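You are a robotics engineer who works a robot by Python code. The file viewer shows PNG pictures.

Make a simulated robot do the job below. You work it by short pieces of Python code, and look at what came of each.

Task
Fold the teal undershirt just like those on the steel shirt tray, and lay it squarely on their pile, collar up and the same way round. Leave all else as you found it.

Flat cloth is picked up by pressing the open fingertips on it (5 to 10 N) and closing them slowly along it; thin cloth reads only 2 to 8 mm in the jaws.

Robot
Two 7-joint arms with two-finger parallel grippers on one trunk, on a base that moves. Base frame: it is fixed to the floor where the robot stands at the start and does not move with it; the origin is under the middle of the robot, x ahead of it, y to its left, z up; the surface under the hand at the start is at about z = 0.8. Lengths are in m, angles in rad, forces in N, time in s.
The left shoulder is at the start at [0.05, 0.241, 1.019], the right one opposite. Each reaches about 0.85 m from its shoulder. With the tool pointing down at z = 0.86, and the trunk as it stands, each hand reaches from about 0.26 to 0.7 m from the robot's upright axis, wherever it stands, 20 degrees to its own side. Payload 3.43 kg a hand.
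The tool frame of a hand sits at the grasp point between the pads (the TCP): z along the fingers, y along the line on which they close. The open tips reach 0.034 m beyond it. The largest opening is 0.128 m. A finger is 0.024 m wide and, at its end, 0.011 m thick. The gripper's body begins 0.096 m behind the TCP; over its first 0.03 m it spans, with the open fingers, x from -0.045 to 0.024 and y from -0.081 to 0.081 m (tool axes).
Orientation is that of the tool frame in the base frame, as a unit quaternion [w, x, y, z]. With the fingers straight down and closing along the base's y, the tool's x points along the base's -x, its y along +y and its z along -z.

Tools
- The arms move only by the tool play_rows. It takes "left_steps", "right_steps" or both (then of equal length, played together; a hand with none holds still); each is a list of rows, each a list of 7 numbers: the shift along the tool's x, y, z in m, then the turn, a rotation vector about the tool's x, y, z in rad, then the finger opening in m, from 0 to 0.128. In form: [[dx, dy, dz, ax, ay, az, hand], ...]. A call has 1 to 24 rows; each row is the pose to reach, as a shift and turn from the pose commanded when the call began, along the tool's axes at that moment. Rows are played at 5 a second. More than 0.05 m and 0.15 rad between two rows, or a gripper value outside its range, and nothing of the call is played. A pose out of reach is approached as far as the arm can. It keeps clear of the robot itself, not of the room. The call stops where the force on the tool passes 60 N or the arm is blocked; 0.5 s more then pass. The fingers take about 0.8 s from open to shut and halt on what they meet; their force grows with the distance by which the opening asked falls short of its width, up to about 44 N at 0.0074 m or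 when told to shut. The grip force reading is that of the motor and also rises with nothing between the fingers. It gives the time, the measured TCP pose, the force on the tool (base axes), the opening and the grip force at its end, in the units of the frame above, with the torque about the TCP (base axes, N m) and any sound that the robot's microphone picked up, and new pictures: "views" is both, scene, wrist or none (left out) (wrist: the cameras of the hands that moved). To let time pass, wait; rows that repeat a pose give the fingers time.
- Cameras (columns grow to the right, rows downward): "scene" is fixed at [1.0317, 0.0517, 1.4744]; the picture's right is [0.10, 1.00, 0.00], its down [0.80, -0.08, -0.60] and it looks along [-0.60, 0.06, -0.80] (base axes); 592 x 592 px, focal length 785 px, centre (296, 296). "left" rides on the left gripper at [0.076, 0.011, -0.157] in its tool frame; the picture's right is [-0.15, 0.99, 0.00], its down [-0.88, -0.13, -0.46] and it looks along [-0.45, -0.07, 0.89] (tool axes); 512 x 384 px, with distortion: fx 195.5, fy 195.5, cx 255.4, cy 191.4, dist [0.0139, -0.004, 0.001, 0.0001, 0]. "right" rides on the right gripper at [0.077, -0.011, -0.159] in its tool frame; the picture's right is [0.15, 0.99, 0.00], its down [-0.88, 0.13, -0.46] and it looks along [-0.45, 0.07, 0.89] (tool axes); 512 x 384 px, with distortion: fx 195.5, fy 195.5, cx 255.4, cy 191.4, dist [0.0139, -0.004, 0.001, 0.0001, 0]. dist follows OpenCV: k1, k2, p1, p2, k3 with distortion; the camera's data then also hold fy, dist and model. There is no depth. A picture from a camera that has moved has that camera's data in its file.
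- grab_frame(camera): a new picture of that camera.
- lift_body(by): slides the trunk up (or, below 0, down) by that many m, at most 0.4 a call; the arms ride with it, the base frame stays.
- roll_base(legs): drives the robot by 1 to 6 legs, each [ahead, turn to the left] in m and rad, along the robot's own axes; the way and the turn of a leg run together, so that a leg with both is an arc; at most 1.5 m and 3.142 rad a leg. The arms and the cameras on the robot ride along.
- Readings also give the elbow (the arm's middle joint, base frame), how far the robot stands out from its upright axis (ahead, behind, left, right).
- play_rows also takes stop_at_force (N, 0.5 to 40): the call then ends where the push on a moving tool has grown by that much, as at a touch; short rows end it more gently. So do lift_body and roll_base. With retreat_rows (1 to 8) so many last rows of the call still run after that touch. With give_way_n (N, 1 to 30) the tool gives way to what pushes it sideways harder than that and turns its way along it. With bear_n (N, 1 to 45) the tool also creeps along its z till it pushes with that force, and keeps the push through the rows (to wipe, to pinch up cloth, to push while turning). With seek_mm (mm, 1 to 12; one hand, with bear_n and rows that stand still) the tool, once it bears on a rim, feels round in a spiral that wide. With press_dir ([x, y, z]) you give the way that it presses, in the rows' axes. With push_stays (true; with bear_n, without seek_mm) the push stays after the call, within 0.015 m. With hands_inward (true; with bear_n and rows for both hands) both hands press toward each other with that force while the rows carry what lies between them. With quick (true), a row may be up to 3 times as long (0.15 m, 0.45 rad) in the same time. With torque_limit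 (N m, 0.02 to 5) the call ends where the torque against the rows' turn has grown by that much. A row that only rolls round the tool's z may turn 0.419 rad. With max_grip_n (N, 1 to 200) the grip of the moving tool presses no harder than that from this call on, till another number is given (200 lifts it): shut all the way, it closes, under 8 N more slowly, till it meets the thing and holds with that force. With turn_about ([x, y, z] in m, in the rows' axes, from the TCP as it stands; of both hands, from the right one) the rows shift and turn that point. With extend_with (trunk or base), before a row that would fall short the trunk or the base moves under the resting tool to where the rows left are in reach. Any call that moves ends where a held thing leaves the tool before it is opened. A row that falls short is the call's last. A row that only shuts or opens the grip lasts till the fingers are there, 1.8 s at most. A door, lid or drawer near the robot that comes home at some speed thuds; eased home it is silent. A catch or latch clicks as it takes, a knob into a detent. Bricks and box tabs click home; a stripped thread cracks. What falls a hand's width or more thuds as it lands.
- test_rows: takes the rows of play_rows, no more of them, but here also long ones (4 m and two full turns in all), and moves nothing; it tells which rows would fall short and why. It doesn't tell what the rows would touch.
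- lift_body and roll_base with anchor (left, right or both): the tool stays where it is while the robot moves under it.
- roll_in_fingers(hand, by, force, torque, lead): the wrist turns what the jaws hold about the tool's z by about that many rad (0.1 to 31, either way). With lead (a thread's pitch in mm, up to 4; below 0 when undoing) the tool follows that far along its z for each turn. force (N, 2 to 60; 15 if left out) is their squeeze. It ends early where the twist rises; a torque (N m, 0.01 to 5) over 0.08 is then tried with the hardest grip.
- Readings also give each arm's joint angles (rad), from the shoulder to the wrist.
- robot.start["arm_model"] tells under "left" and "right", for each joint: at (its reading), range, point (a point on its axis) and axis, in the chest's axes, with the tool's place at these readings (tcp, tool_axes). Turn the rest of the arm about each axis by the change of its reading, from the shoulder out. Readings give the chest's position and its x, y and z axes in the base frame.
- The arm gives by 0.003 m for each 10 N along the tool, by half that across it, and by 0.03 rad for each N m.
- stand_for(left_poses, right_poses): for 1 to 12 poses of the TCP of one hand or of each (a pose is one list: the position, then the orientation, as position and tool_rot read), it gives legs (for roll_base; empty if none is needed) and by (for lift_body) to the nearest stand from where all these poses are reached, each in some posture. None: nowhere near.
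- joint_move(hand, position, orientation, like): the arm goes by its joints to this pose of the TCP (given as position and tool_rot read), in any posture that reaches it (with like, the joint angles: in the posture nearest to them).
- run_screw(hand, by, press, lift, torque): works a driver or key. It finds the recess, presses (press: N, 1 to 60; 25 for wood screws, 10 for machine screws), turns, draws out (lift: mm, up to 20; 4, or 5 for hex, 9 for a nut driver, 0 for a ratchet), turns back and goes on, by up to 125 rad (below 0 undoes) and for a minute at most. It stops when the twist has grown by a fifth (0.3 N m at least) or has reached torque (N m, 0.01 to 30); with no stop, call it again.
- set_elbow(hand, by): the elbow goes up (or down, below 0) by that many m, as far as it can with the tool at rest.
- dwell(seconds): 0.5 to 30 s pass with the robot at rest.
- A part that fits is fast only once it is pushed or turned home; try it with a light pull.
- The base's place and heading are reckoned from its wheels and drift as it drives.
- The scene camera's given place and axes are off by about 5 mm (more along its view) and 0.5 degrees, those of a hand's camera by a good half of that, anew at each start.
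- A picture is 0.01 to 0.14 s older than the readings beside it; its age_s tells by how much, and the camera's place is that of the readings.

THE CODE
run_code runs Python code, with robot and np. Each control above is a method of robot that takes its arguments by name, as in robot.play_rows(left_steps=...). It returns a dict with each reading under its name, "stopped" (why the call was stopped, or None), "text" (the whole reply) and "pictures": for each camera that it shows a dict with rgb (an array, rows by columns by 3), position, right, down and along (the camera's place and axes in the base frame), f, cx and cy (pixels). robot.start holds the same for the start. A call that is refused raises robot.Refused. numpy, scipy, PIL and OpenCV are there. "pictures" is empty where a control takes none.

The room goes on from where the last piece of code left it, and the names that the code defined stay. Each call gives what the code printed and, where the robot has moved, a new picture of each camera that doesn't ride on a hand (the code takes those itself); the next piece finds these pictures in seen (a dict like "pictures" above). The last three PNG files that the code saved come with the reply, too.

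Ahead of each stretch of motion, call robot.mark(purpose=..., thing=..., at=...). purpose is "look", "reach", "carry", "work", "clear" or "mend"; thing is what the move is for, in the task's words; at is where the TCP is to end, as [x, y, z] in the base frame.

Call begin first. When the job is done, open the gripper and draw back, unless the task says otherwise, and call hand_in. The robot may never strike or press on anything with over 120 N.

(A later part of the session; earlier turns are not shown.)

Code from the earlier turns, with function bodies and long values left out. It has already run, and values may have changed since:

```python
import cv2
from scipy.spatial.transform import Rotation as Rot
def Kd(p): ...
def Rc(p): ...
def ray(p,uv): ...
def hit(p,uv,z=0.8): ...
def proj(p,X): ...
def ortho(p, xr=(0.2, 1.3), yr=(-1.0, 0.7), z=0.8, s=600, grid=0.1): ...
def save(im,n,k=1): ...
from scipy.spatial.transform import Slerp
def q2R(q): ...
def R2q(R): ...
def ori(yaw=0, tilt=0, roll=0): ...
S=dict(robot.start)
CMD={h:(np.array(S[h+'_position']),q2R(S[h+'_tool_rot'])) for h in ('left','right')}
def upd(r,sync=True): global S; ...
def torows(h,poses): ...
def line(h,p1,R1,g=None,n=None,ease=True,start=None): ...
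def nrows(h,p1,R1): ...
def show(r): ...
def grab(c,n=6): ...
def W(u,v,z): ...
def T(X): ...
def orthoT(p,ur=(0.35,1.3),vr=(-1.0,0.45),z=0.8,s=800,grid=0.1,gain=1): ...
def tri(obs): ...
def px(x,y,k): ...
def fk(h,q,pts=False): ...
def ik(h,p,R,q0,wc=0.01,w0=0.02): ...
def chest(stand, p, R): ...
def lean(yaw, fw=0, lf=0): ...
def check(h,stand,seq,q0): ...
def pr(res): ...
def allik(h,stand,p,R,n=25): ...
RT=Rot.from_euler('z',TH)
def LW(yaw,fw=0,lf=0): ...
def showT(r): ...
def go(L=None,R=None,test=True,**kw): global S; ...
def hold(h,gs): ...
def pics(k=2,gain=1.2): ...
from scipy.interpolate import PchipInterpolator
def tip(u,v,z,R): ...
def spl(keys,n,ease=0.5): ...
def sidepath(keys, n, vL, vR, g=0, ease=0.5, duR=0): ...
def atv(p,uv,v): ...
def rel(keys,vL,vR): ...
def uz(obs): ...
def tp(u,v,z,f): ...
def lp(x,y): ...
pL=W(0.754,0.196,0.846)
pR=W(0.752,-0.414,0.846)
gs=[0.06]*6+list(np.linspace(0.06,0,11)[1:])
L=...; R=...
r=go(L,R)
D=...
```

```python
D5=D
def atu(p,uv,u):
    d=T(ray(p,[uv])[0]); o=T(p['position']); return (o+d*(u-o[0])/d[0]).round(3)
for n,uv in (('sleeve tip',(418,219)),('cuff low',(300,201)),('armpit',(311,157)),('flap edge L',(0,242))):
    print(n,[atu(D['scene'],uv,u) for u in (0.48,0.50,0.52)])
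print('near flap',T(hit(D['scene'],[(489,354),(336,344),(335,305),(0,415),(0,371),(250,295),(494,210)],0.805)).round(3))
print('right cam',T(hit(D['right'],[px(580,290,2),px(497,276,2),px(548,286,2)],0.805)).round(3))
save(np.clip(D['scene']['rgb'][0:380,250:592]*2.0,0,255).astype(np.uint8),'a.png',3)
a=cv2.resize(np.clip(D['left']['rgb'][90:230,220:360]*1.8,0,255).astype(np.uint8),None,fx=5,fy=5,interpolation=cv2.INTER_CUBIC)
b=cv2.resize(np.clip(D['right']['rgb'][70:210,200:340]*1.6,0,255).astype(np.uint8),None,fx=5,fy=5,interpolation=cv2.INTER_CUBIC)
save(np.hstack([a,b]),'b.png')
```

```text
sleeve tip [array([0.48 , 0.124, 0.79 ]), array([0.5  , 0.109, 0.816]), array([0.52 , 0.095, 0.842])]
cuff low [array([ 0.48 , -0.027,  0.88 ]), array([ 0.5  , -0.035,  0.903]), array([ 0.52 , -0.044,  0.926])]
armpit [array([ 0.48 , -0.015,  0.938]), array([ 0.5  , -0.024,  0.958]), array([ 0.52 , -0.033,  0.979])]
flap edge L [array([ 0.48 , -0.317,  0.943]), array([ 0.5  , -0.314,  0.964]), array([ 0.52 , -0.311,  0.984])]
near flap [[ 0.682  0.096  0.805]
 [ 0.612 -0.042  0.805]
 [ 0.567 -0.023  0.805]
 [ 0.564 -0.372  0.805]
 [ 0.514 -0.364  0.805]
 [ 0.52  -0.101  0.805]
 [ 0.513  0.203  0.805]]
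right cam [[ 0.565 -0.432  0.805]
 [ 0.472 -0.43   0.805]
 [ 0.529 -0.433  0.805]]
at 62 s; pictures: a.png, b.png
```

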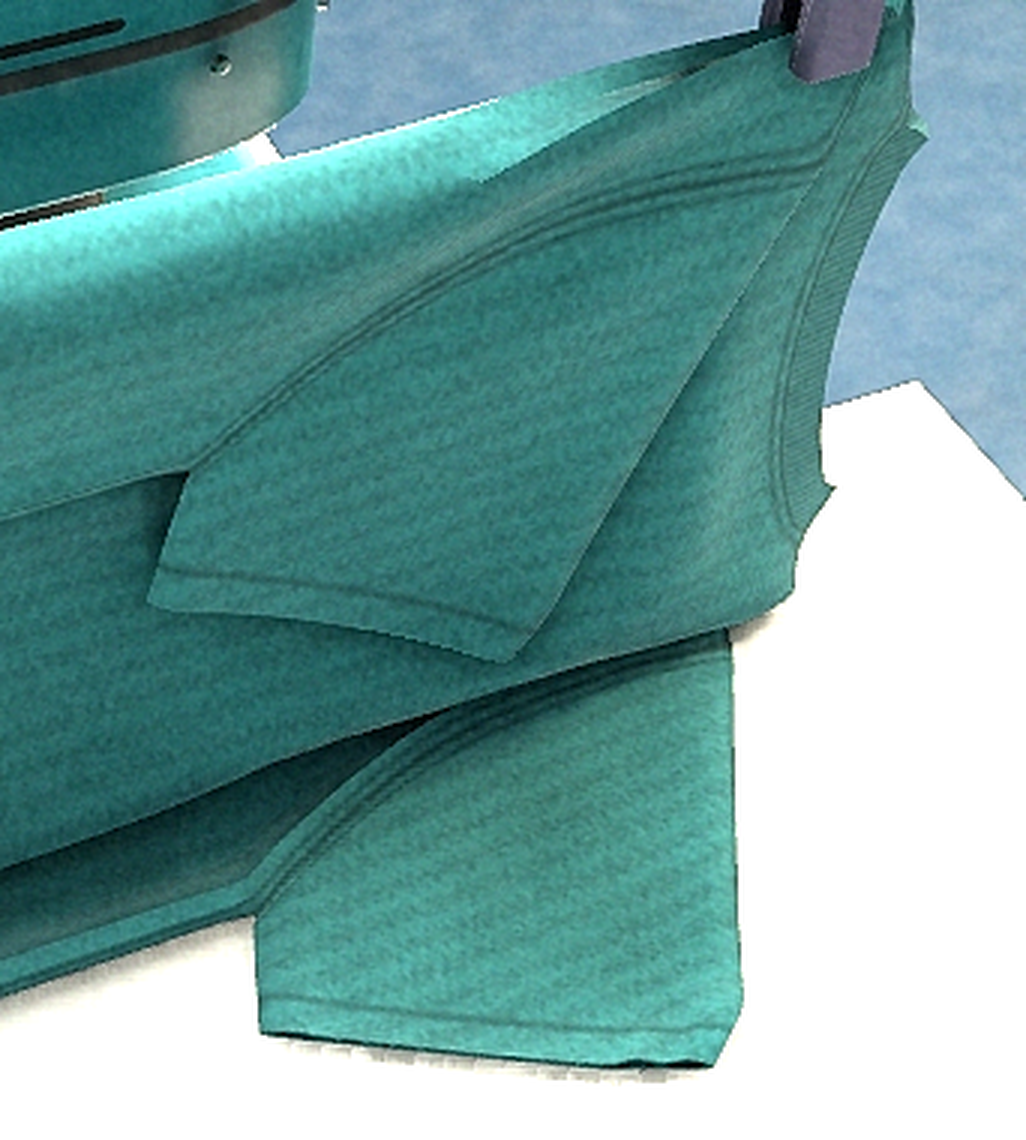

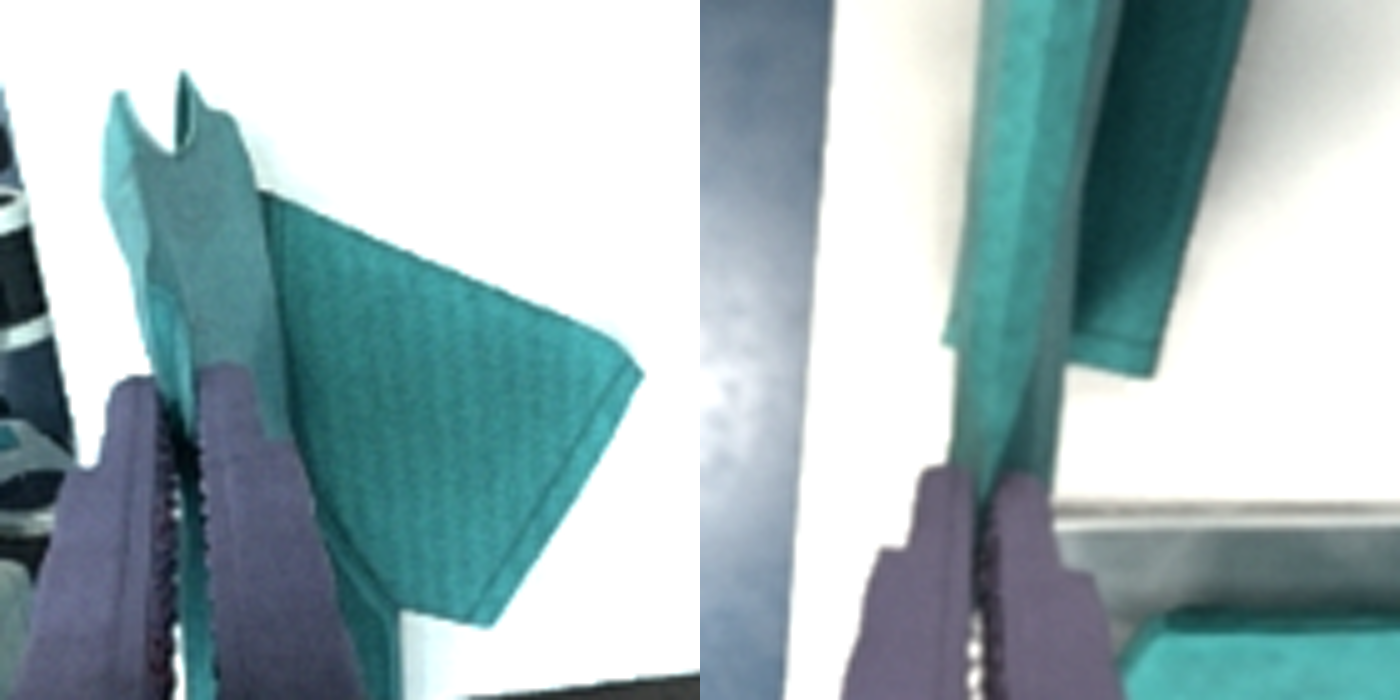

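```python
keys=[(0.487,0,1.046,0,.003),(0.503,0,1.022,0,.003),(0.55,0,0.983,-4,.003),(0.60,0,0.935,-10,.003),(0.65,0,0.882,-16,.003),(0.695,0,0.843,-20,.003),(0.733,0,0.818,-22,.003)]
L,R=sidepath(keys,24,0.1955,-0.4135,ease=0.4,duR=-0.002)
robot.mark(purpose='work',thing='teal undershirt, fold the far side under',at=list(L[-1][0]))
r=go(L,R)
if r:
    D=pics()
    save(orthoT(D['scene'],(0.38,0.95),(-0.4,0.4),0.808,1500,0.05,1.4),'c.png')
```

```text
stopped None t 67.8
left [0.7452 0.1993 0.844 ] z [-0.38  0.01 -0.93] y [ 0.93  0.   -0.38] F [-0.5 -0.8 -1.2] w 0.0069 6.5 [1.375, 0.307, -1.63, 0.696, 1.688, -1.71, -1.169]
right [ 0.7442 -0.4163  0.8458] z [-0.38  0.   -0.93] y [ 0.93  0.   -0.38] F [0.3 3.9 1.7] w 0.0034 43.4 [1.36, 0.421, -1.567, 0.339, -1.59, 1.744, -1.662]
at 68 s; pictures: scene, left.png, right.png, c.png
```

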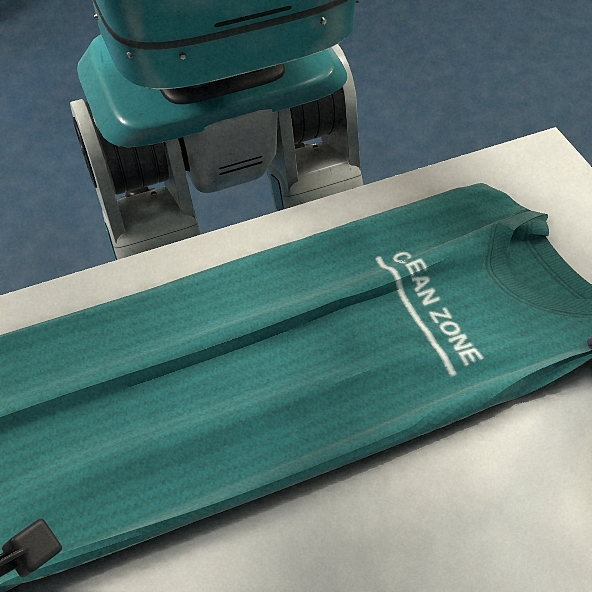

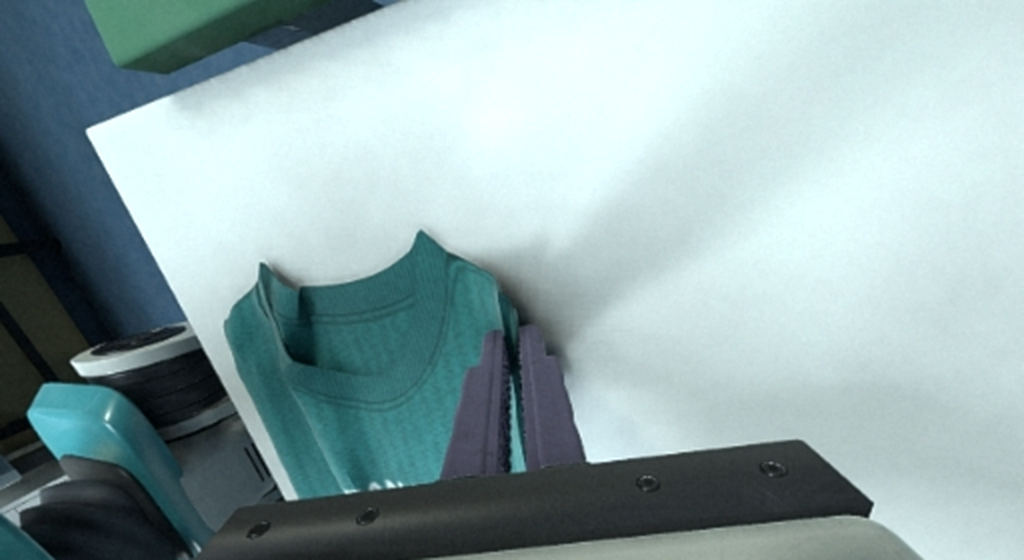

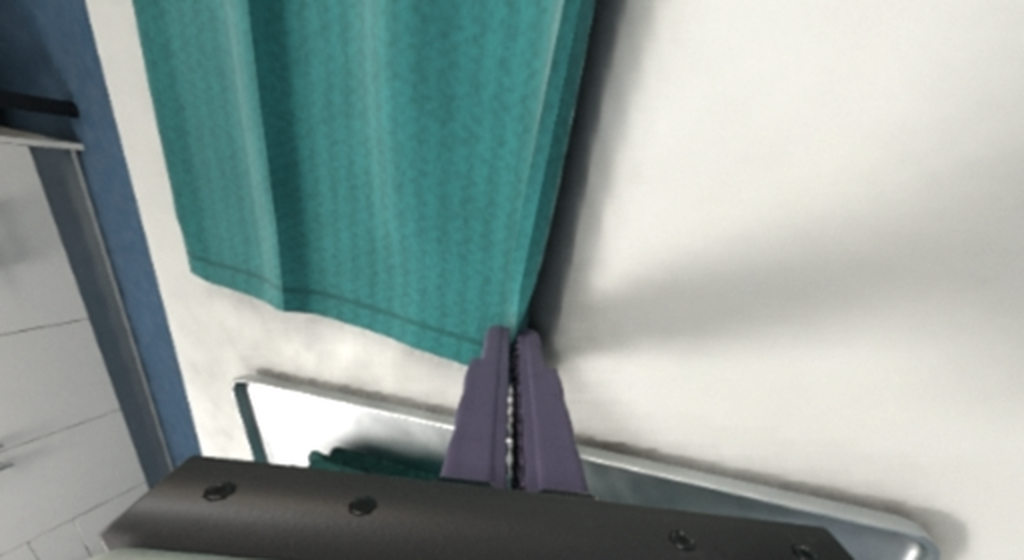

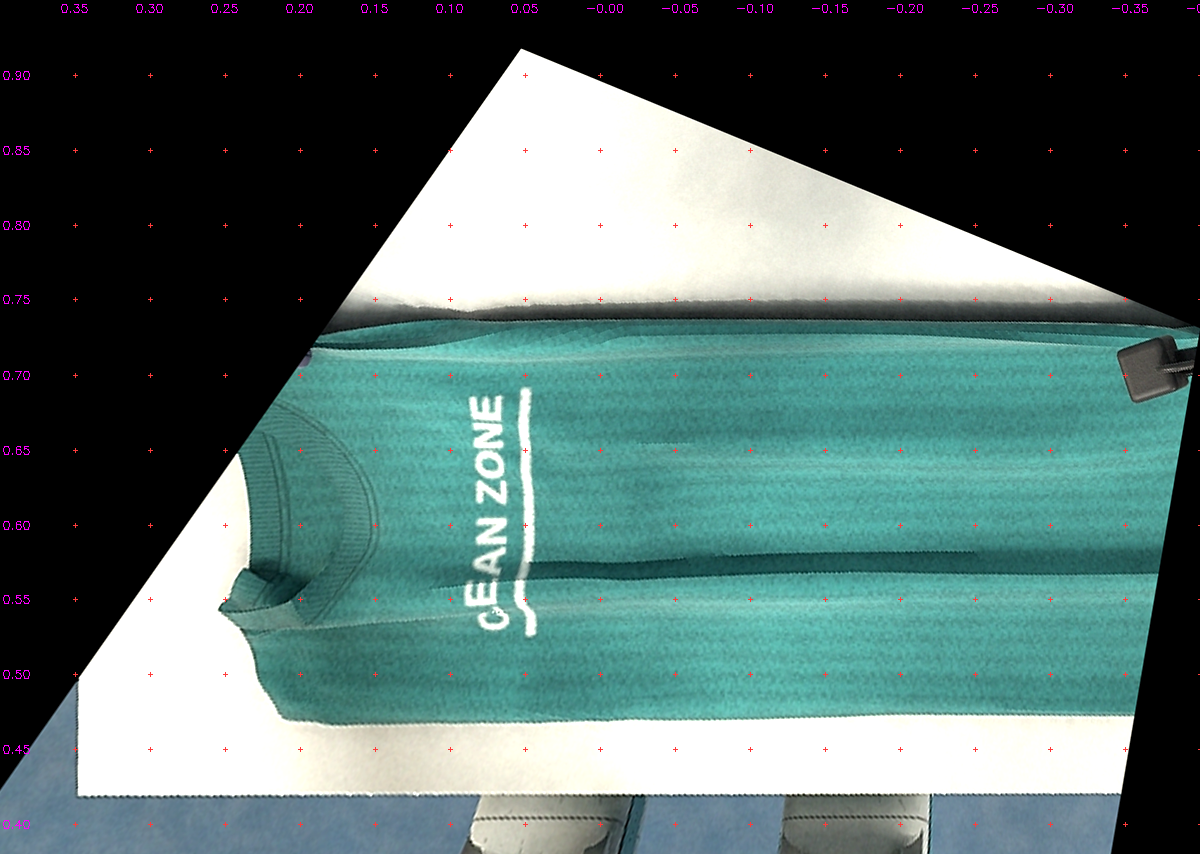

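```python
keys=[(0.733,0,0.818,-22,.003),(0.753,0,0.816,-17,.003)]
L,R=sidepath(keys,5,0.1955,-0.4135,ease=0.4,duR=-0.003)
robot.mark(purpose='work',thing='teal undershirt, draw the far fold flat',at=list(L[-1][0]))
r=go(L,R)
if r:
    D=pics()
    save(orthoT(D['scene'],(0.38,0.95),(-0.4,0.4),0.808,1500,0.05,1.4),'c.png')
```

```text
stopped None t 69.5
left [0.7627 0.1987 0.8433] z [-0.3   0.   -0.95] y [ 0.95  0.   -0.3 ] F [-0.2 -1.  -1.6] w 0.0069 6.7 [1.382, 0.319, -1.621, 0.724, 1.651, -1.644, -1.155]
right [ 0.7603 -0.4167  0.8445] z [-0.29  0.   -0.96] y [ 0.96  0.   -0.29] F [-0.3  4.8  1.7] w 0.0034 43.6 [1.363, 0.469, -1.553, 0.431, -1.59, 1.669, -1.614]
at 70 s; pictures: scene, left.png, right.png, c.png
```

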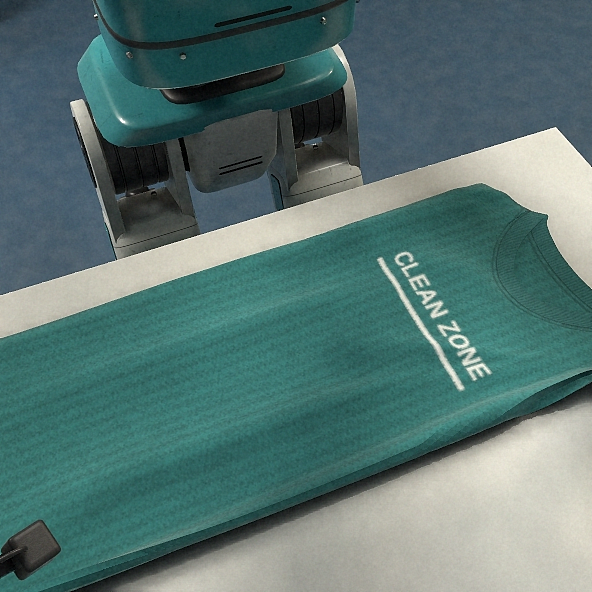

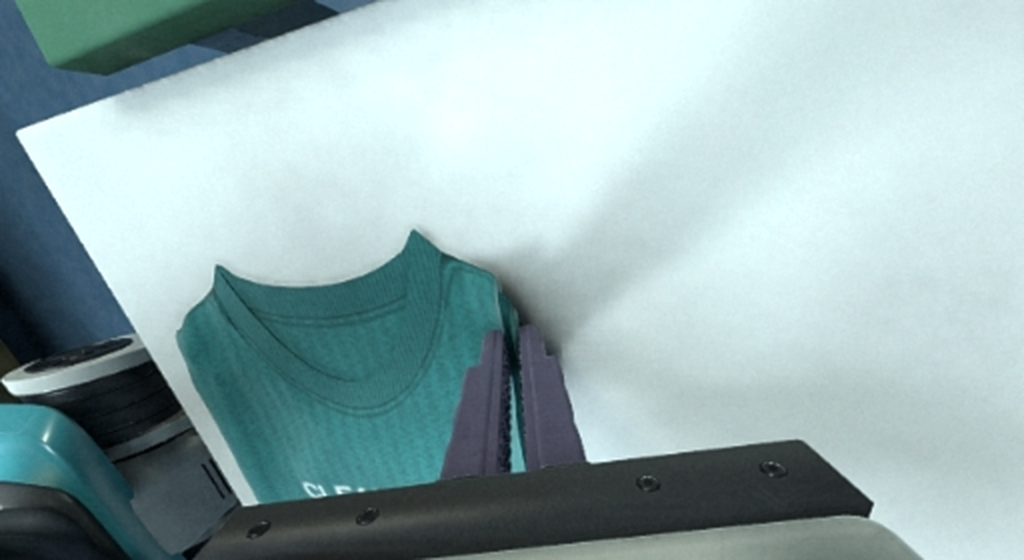

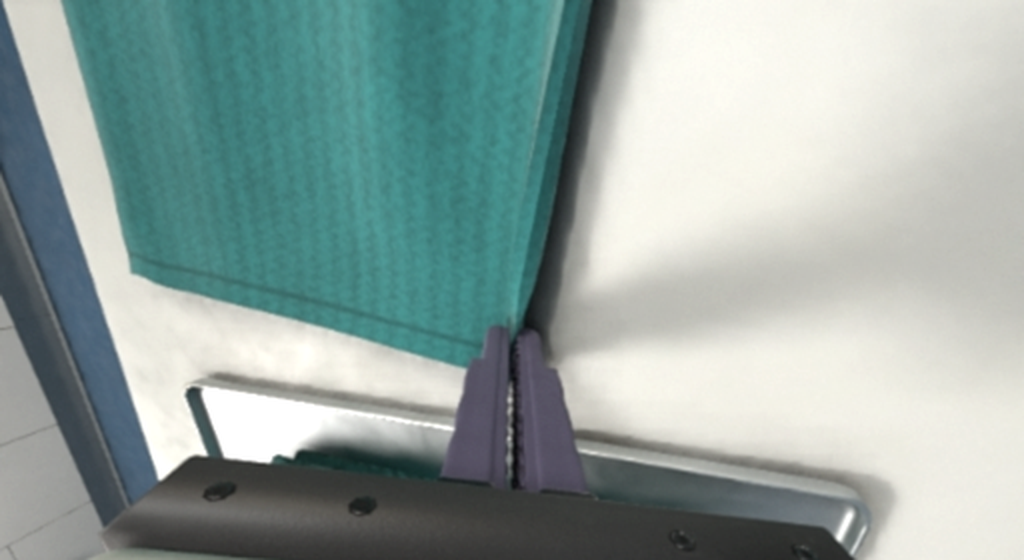

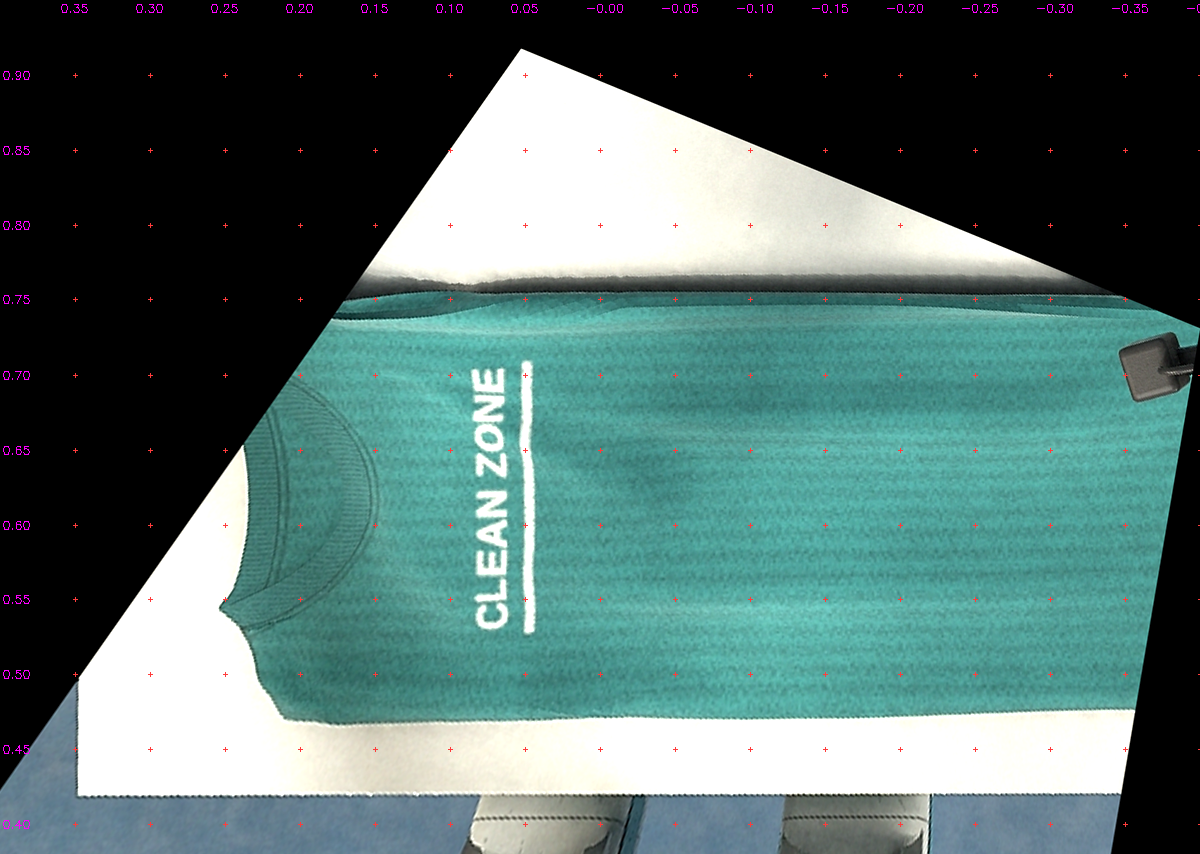

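```python
def grip2(c,z,phi,lam=(0,0),beta=(0,0),d=0.118):
    # fingertip pair: centre c (u,v), height z, line at phi from +u (right->left hand); lam: lean to the hem side; beta: lean along the line
    Rp=Rot.from_euler('z',phi,degrees=True); e=Rp.apply([1,0,0]); out=[]
    for i,s in enumerate((1,-1)):
        Q=Rp*lean(-180,beta[i],-lam[i]); out.append((np.array([c[0],c[1],z])+s*d*e-Q.apply([0,0,0.034]),Q))
    return out
def chk2(stand,seq,q=None):
    out={}
    for i,h in enumerate(('left','right')):
        res=check(h,stand,[s[i] for s in seq],q[h] if q else S[h+'_joint angles']); print(' ',h); pr(res); out[h]=res[-1][2]
    return out
st=(0.21,-0.018,0,1.189)
print('pinch and lift')
q=chk2(st,[grip2((0.625,-0.104),0.95,0),grip2((0.625,-0.104),0.805,0),grip2((0.625,-0.02),0.97,0,(0,-10)),grip2((0.625,0.07),1.17,0,(0,-25),(10,0)),grip2((0.64,0.03),1.19,45,(20,10),(5,0)),grip2((0.66,-0.018),1.21,90,(35,35))])
a_=np.array([np.cos(np.radians(9.7)),np.sin(np.radians(9.7))]); E=np.array([0.9245,-0.63])
for st in [(0.28,-0.64,6,1.189),(0.28,-0.64,6,1.225)]:
    print('lay',st)
    chk2(st,[grip2(E-0.36*a_,1.19,99.7,(25,25)),grip2(E-0.2*a_,1.03,99.7,(10,10)),grip2(E-0.025*a_,0.855,99.7,(0,0))],q)
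```

```text
pinch and lift
  left
     0.0 0.17 [ 1.65 -0.23 -1.6   0.73  1.66 -1.59 -2.17]
     0.0 0.12 [ 1.34 -0.28 -1.57  0.61  1.38 -1.43 -2.24]
     0.0 0.42 [ 1.72  0.07 -1.64  1.09  1.73 -1.58 -2.13]
     0.0 0.29 [ 2.15  0.3  -1.67  1.21  1.92 -1.72 -2.22]
     0.0 0.42 [ 2.16  0.63 -1.57  1.56  1.9  -1.59 -1.36]
     0.0 0.4 [ 2.35  0.63 -1.57  1.99  1.73 -1.61 -0.21]
  right
     0.0 0.24 [ 1.88  0.53 -1.75  2.27 -1.37  1.39  1.7 ]
     0.0 0.32 [ 1.44  0.51 -1.87  2.2  -1.88  1.35  1.74]
     0.0 0.33 [ 1.85  0.41 -1.65  2.18 -1.38  1.28  1.76]
     0.0 0.66 [ 2.14  0.32 -1.39  1.86 -0.97  1.3   1.64]
     0.0 0.28 [ 2.44  0.23 -1.67  1.64 -0.86  1.73  0.59]
     0.0 0.43 [ 2.38  0.63 -1.61  1.99 -1.39  1.58 -0.21]
lay (0.28, -0.64, 6, 1.189)
  left
     0.0 0.33 [ 2.48  0.33 -1.35  2.08  2.15 -1.68  0.32]
     0.0 0.53 [ 2.    0.38 -1.71  1.82  1.79 -1.48 -0.09]
     0.0 0.4 [ 1.46  0.   -1.58  0.64  1.51 -1.48 -0.86]
  right
     0.0 0.19 [ 2.46  0.99 -1.35  2.33 -0.95  1.79 -0.19]
     0.0 0.5 [ 2.01  0.82 -1.75  1.96 -1.39  1.51 -0.51]
     0.0 0.58 [ 1.51  0.26 -1.7   0.76 -1.51  1.43 -1.14]
lay (0.28, -0.64, 6, 1.225)
  left
     0.0 0.33 [ 2.43  0.31 -1.38  2.18  2.09 -1.62  0.4 ]
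     0.0 0.57 [ 1.93  0.38 -1.74  1.86  1.71 -1.44 -0.05]
     0.0 0.37 [ 1.39 -0.03 -1.54  0.57  1.44 -1.43 -0.9 ]
  right
     0.0 0.07 [ 2.4   1.03 -1.36  2.44 -1.01  1.73 -0.14]
     0.0 0.51 [ 1.91  0.83 -1.75  2.   -1.48  1.47 -0.48]
     0.0 0.62 [ 1.43  0.23 -1.67  0.7  -1.56  1.38 -1.16]
at 70 s; pictures: none, as the robot has not moved
```

```python
def toW(g,op): return [(RT.apply(p),RT*Q,op) for p,Q in g]
def restand(g,stB,stA):
    RA=Rot.from_euler('z',stA[2],degrees=True); out=[]
    for p,Q in g:
        p,Q=chest(stB,p,Q); out.append((RA.apply(p)+[stA[0],stA[1],stA[3]],RA*Q))
    return out
def testseq(seq,op=0.07):
    X=[toW(g,op) for g in seq]
    return robot.test_rows(left_steps=torows('left',[x[0] for x in X]),right_steps=torows('right',[x[1] for x in X]))['text']
stA=(0.21,-0.018,-0.2,1.189); stB=(0.28,-0.64,6,1.189)
up=[(np.array([0.75,0.19,0.95]),lean(-90)),(np.array([0.74,-0.41,0.95]),lean(-90))]
seq=[up,grip2((0.625,-0.104),0.92,0),grip2((0.625,-0.104),0.805,0),grip2((0.625,-0.02),0.97,0,(0,-10)),grip2((0.625,0.07),1.17,0,(0,-25),(10,0)),grip2((0.64,0.03),1.19,45,(20,10),(5,0)),grip2((0.60,-0.018),1.21,92,(30,30))]
seq+=[restand(g,stB,stA) for g in [grip2(E-0.38*a_,1.20,99.7,(25,25)),grip2(E-0.2*a_,1.03,99.7,(10,10)),grip2(E-0.025*a_,0.855,99.7,(0,0)),grip2(E+0.015*a_,0.88,99.7,(10,10))]]
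print(testseq(seq))
```

```text
left hand would fall short: row 8, 9 (row 8: the arm would meet the robot's body; short by 0.106 m and 0.07 rad; another posture of the arm reaches the last pose; with extend_with the robot looks for a place from which the rows are in reach)
at 70 s; pictures: scene
```

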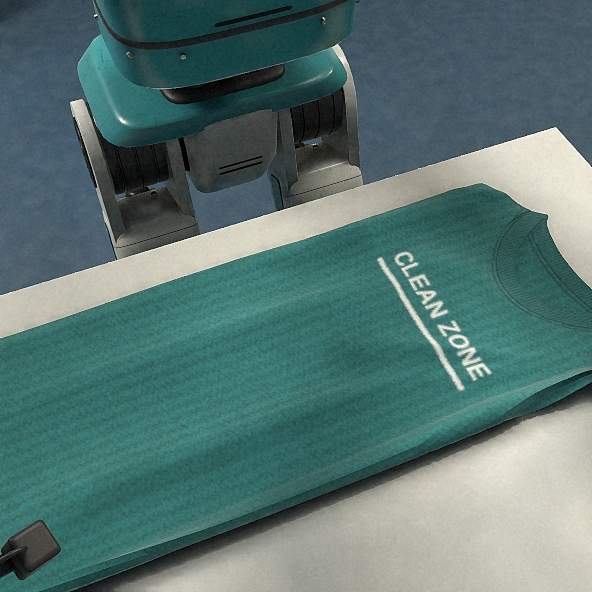

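```python
keys=[(0.753,0.817,-17,0.016),(0.754,0.819,-16,0.024),(0.757,0.821,-15,0.026),(0.767,0.826,-11,0.028),(0.778,0.833,-6,0.028),(0.787,0.846,-1,0.03),(0.788,0.868,0,0.036)]
L,R=rel(keys,0.1985,-0.4165)
QL=LW(-115); QR=LW(-115)
L+=line('left',tip(0.76,0.12,0.93,QL),QL,0.08,n=6,start=L[-1][:2],ease=False)
R+=line('right',tip(0.69,-0.35,0.93,QR),QR,0.08,n=6,start=R[-1][:2],ease=False)
robot.mark(purpose='clear',thing='teal undershirt, far fold',at=list(L[-1][0]))
r=go(L,R)
if r:
    D=pics()
    save(orthoT(D['scene'],(0.38,0.95),(-0.4,0.4),0.812,1500,0.05,1.4),'c.png')
```

```text
stopped None t 73.4
left [0.7603 0.1202 0.958 ] z [-0.01  0.01 -1.  ] y [ 0.91 -0.42 -0.01] F [ 1.1  0.2 -3.5] w 0.0803 0.0 [1.599, 0.436, -1.6, 1.292, 1.604, -1.571, -1.141]
right [ 0.6912 -0.3492  0.959 ] z [-0.01 -0.   -1.  ] y [ 0.91 -0.42 -0.  ] F [-0.3  3.8  1.2] w 0.0798 0.2 [1.517, 1.002, -1.478, 1.651, -1.595, 1.627, -0.492]
at 73 s; pictures: scene, left.png, right.png, c.png
```

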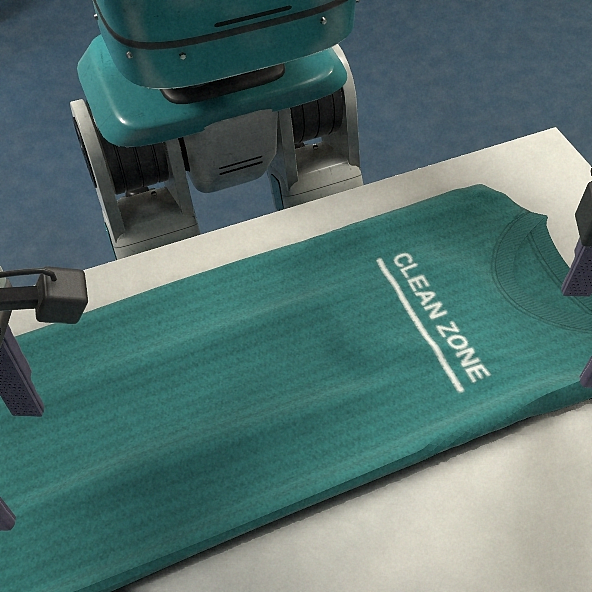

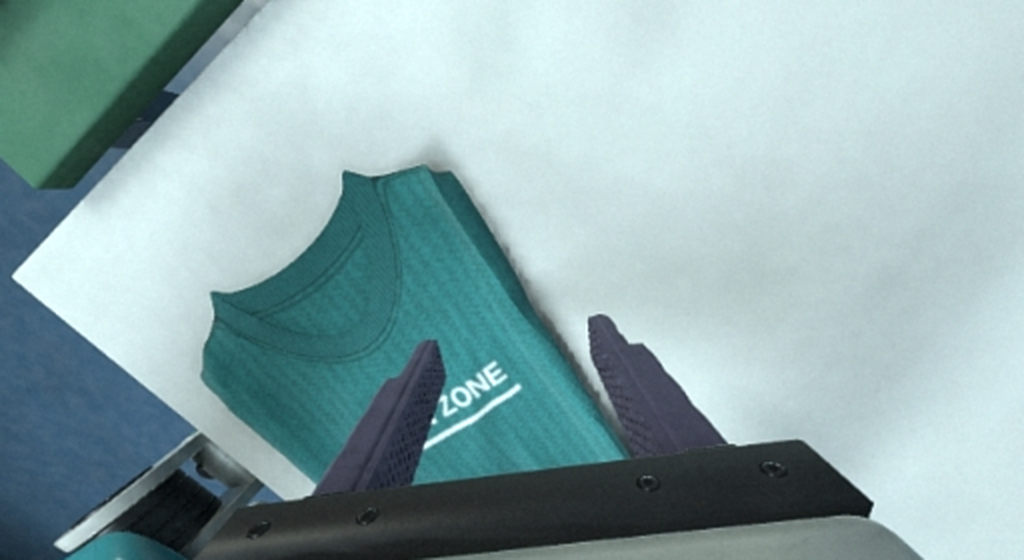

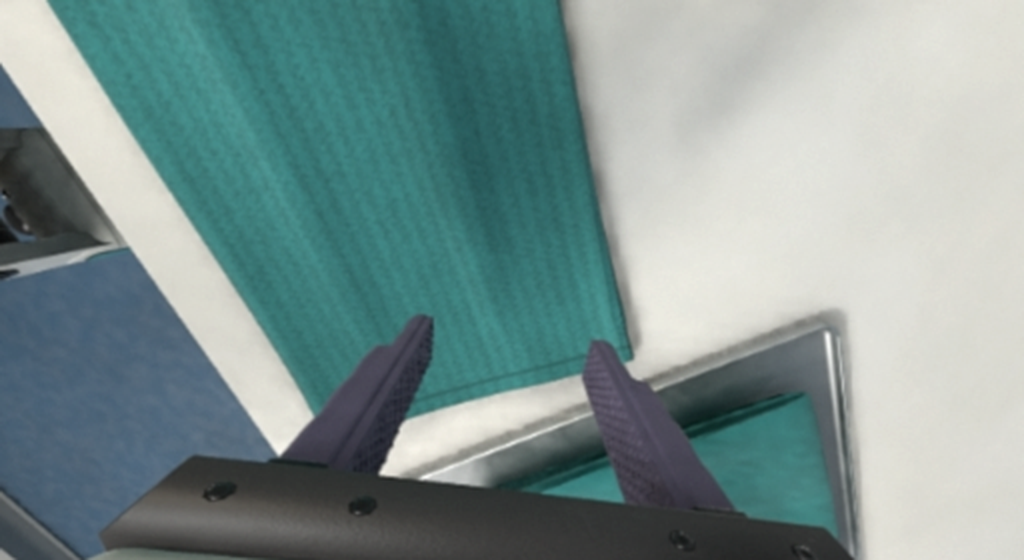

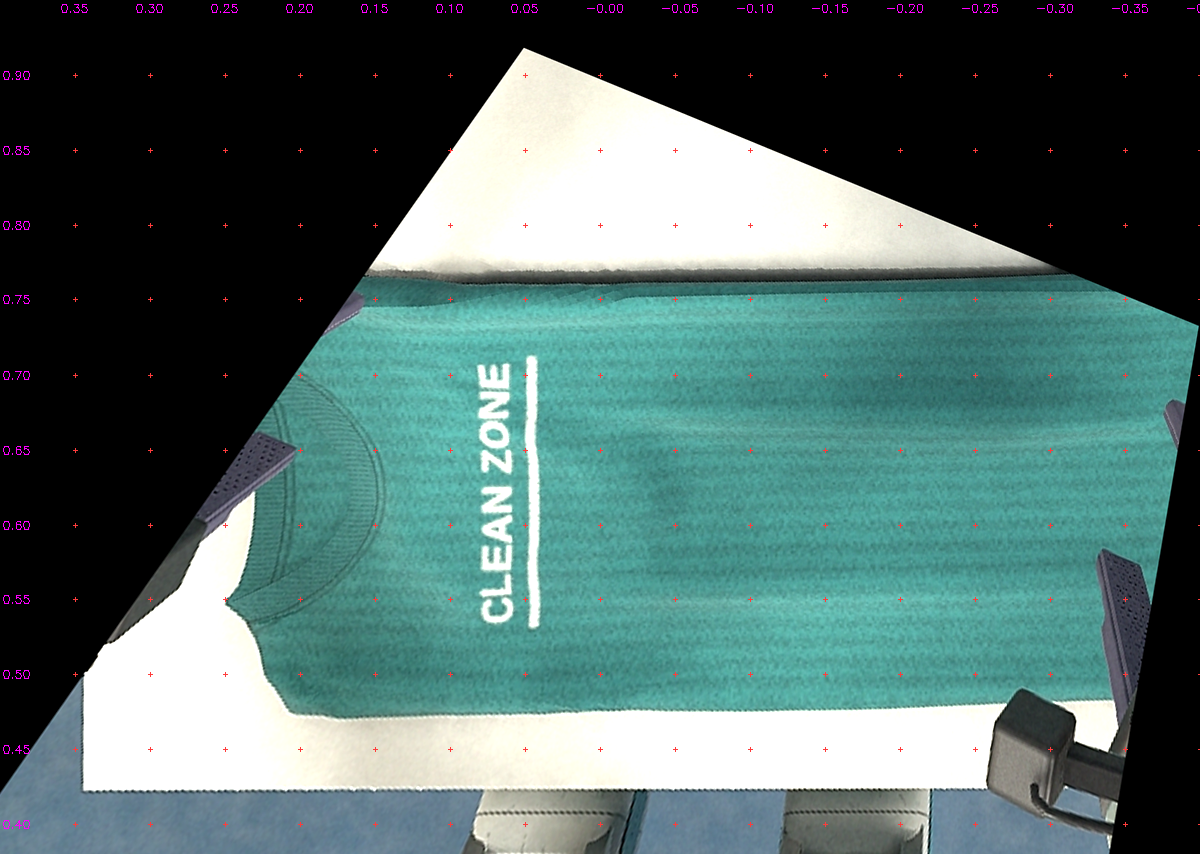

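```python
D6=D
save(np.hstack([orthoT(D['left'],(0.42,0.84),(-0.1,0.30),0.810,1900,0.05,1.5),orthoT(D['right'],(0.42,0.84),(-0.48,-0.12),0.810,1900,0.05,1.4)]),'a.png')
for n,o in {'line far end':[(D['scene'],(461,391)),(D['left'],px(520,386,2))],'collar near':[(D['scene'],(547,216)),(D['left'],px(212,292,2))],'shoulder near':[(D['scene'],(482,184)),(D['left'],px(201,376,2))]}.items():
    X,e=tri(o); print(n,T(X).round(3),round(e,4))
```

```text
line far end [0.715 0.047 0.81 ] 0.0041
collar near [0.55  0.252 0.804] 0.0056
shoulder near [0.476 0.209 0.803] 0.0061
at 73 s; pictures: a.png
```

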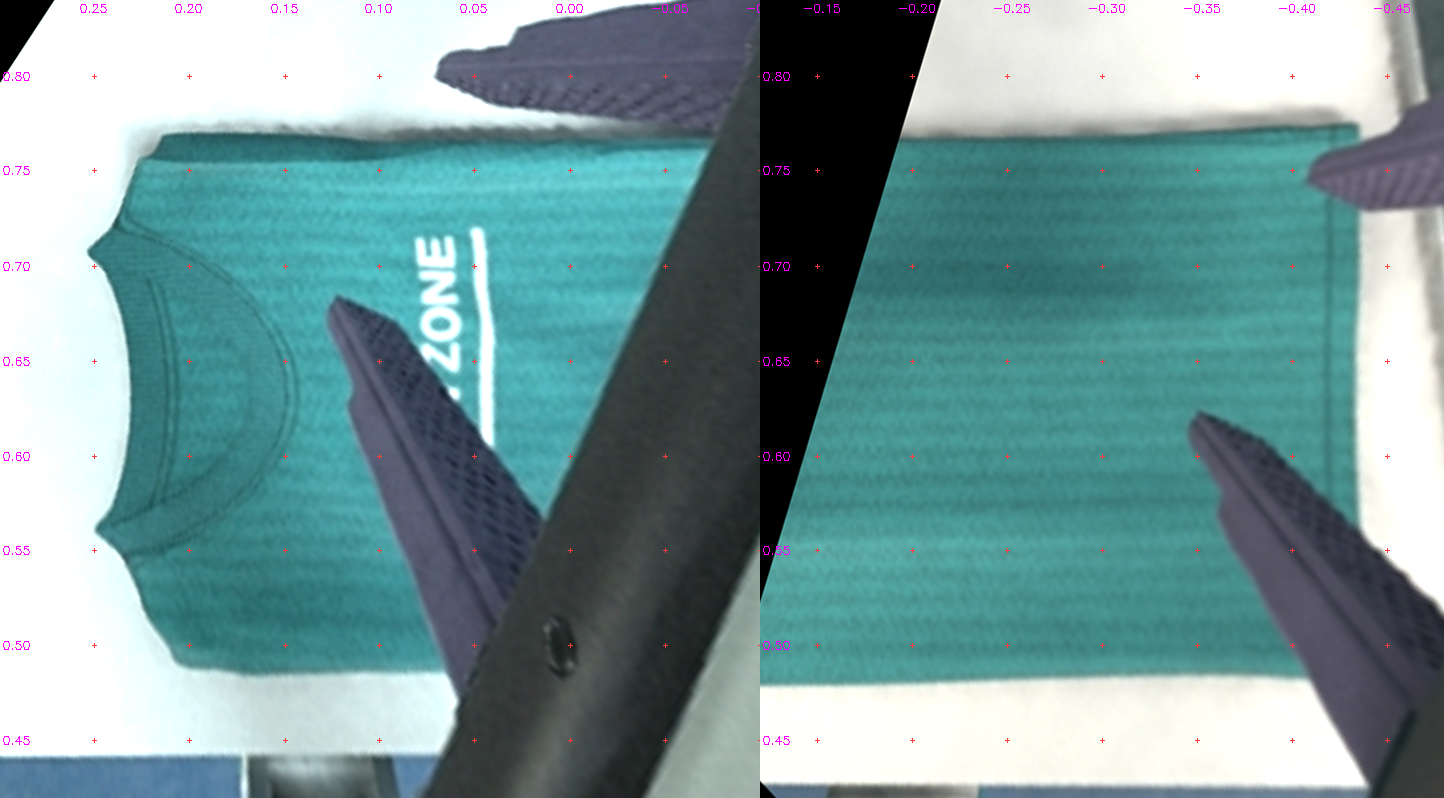

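```python
def curve(h,keys,n,g,ease=0.5):
    # keys: list of (pos, Rot) in world; smooth path from the commanded pose
    ps=np.array([CMD[h][0]]+[k[0] for k in keys]); Rs=Rot.concatenate([CMD[h][1]]+[k[1] for k in keys])
    d=np.r_[0,np.cumsum(np.maximum(np.linalg.norm(np.diff(ps,axis=0),axis=1),(Rs[:-1].inv()*Rs[1:]).magnitude()/3))]; d/=d[-1]
    t=np.arange(1,n+1)/n; t=np.clip((1-ease)*t+ease*(0.5-0.5*np.cos(np.pi*t)),0,1)
    return [(p,R,g) for p,R in zip(PchipInterpolator(d,ps)(t),Slerp(d,Rs)(t))]
Q=LW(-180)
L=curve('left',[(W(0.743,-0.10,0.91),Q),(W(0.743,-0.109,0.853),Q)],16,0.08)
R=curve('right',[(W(0.505,-0.118,0.91),Q),(W(0.504,-0.109,0.853),Q)],16,0.08)
robot.mark(purpose='reach',thing='teal undershirt, both edges at mid-length',at=list(W(0.743,-0.109,0.84)))
r=go(L,R)
if r:
    gs=[0.08]*5+list(np.linspace(0.08,0,13)[1:])
    robot.mark(purpose='work',thing='teal undershirt, pinch at mid-length',at=list(W(0.743,-0.109,0.84)))
    r=go(L=hold('left',gs),R=hold('right',gs),test=False,bear_n=8)
    D=pics()
```

```text
stopped None t 77.2
left [ 0.7433 -0.1081  0.8456] z [-0.01  0.01 -1.  ] y [ 0.   -1.   -0.01] F [ 0.2  0.2 -2.2] w 0.0803 0.0 [1.374, -0.302, -1.632, 0.572, 1.473, -1.421, -2.241]
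right [ 0.5053 -0.1083  0.8481] z [-0. -0. -1.] y [ 0. -1.  0.] F [0.5 5.  1.4] w 0.0798 0.1 [1.279, 0.552, -1.681, 2.215, -1.927, 1.517, 1.679]
stopped None t 89.0
left [ 0.7437 -0.1093  0.8386] z [ 0.  0. -1.] y [-0. -1. -0.] F [-0.1 -1.1  8.1] w 0.0086 14.7 [1.356, -0.305, -1.628, 0.571, 1.447, -1.403, -2.244]
right [ 0.5054 -0.1078  0.8384] z [ 0.  0. -1.] y [ 0. -1. -0.] F [-0.   5.5  7.6] w 0.0074 38.5 [1.257, 0.555, -1.693, 2.203, -1.96, 1.499, 1.67]
at 89 s; pictures: scene, left.png, right.png
```

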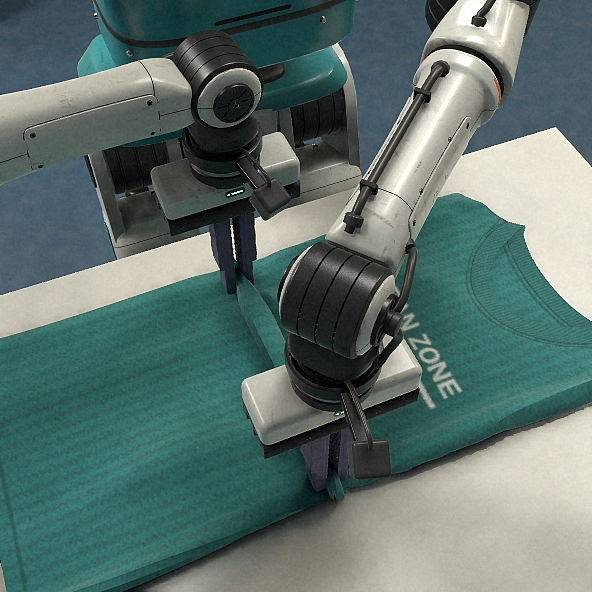

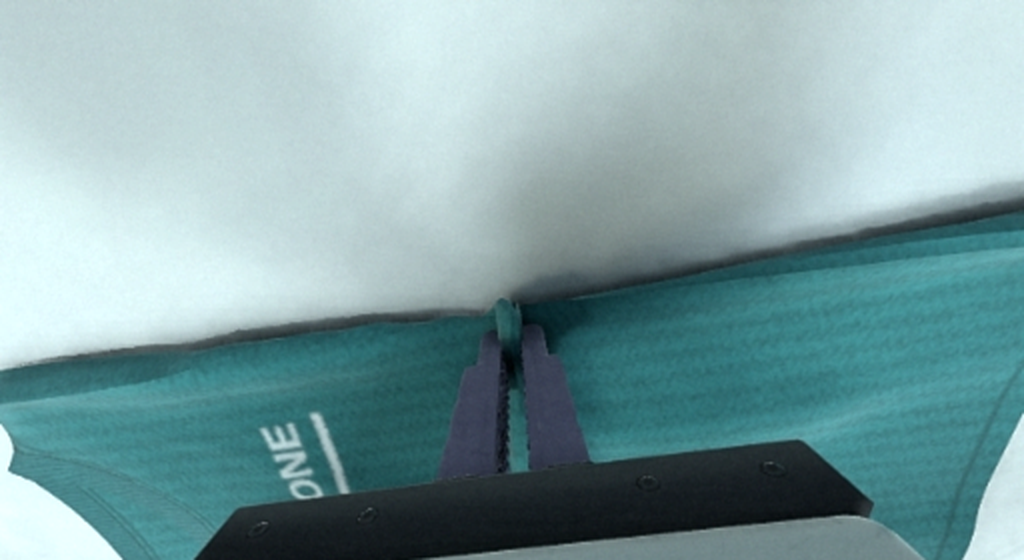

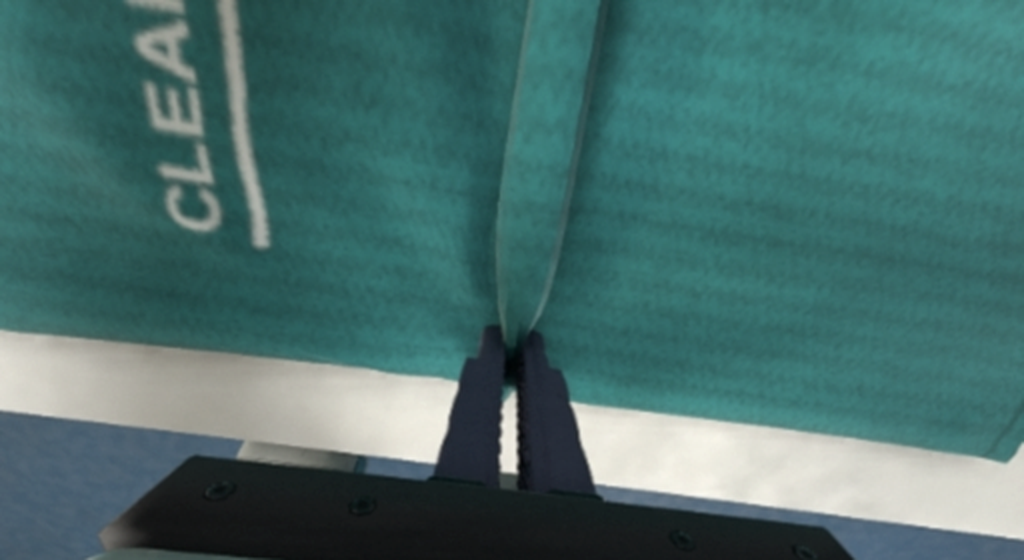

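```python
showT(S)
def path2(keys,n,g=0,ease=0.5,d=0.121):
    # keys: (cu,cv,z,phi,lamL,lamR,betaL,betaR)
    k=np.array(keys,float)
    s=np.r_[0,np.cumsum(np.maximum(np.linalg.norm(np.diff(k[:,:3],axis=0),axis=1),np.radians(np.abs(np.diff(k[:,3:],axis=0)).max(1))/3.5)+1e-6)]; s/=s[-1]
    t=np.arange(1,n+1)/n; t=np.clip((1-ease)*t+ease*(0.5-0.5*np.cos(np.pi*t)),0,1)
    X=[toW(grip2(x[:2],x[2],x[3],x[4:6],x[6:8],d),g) for x in PchipInterpolator(s,k)(t)]
    return [x[0] for x in X],[x[1] for x in X]
keys=[(0.6245,-0.1085,0.805,0,0,0,0,0),(0.6245,-0.100,0.84,0,0,0,0,0),(0.6245,-0.02,0.97,0,0,-10,0,0),(0.6245,0.055,1.10,0,0,-20,3,0),(0.6245,0.07,1.175,0,0,-25,5,0)]
L,R=path2(keys,24,d=0.120)
robot.mark(purpose='work',thing='teal undershirt, fold in half by lifting its middle',at=list(L[-1][0]))
r=go(L,R)
if r: D=pics()
```

```text
stopped None t 89.0
left [ 0.7437 -0.1093  0.8386] z [ 0.  0. -1.] y [-0. -1. -0.] F [-0.1 -1.1  8.1] w 0.0086 14.7 [1.356, -0.305, -1.628, 0.571, 1.447, -1.403, -2.244]
right [ 0.5054 -0.1078  0.8384] z [ 0.  0. -1.] y [ 0. -1. -0.] F [-0.   5.5  7.6] w 0.0074 38.5 [1.257, 0.555, -1.693, 2.203, -1.96, 1.499, 1.67]
stopped None t 94.3
left [0.7436 0.0695 1.2035] z [ 0.08  0.01 -1.  ] y [ 0.01 -1.   -0.01] F [-1.1 -0.8 -4.6] w 0.0082 11.9 [2.054, 0.23, -1.548, 1.038, 1.857, -1.871, -2.274]
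right [0.5071 0.0567 1.2014] z [-0.    0.42 -0.91] y [-0.01 -0.91 -0.42] F [1.1 5.7 0.2] w 0.0072 37.6 [1.784, 0.164, -0.997, 1.838, -1.271, 1.662, 1.813]
at 95 s; pictures: scene, left.png, right.png
```

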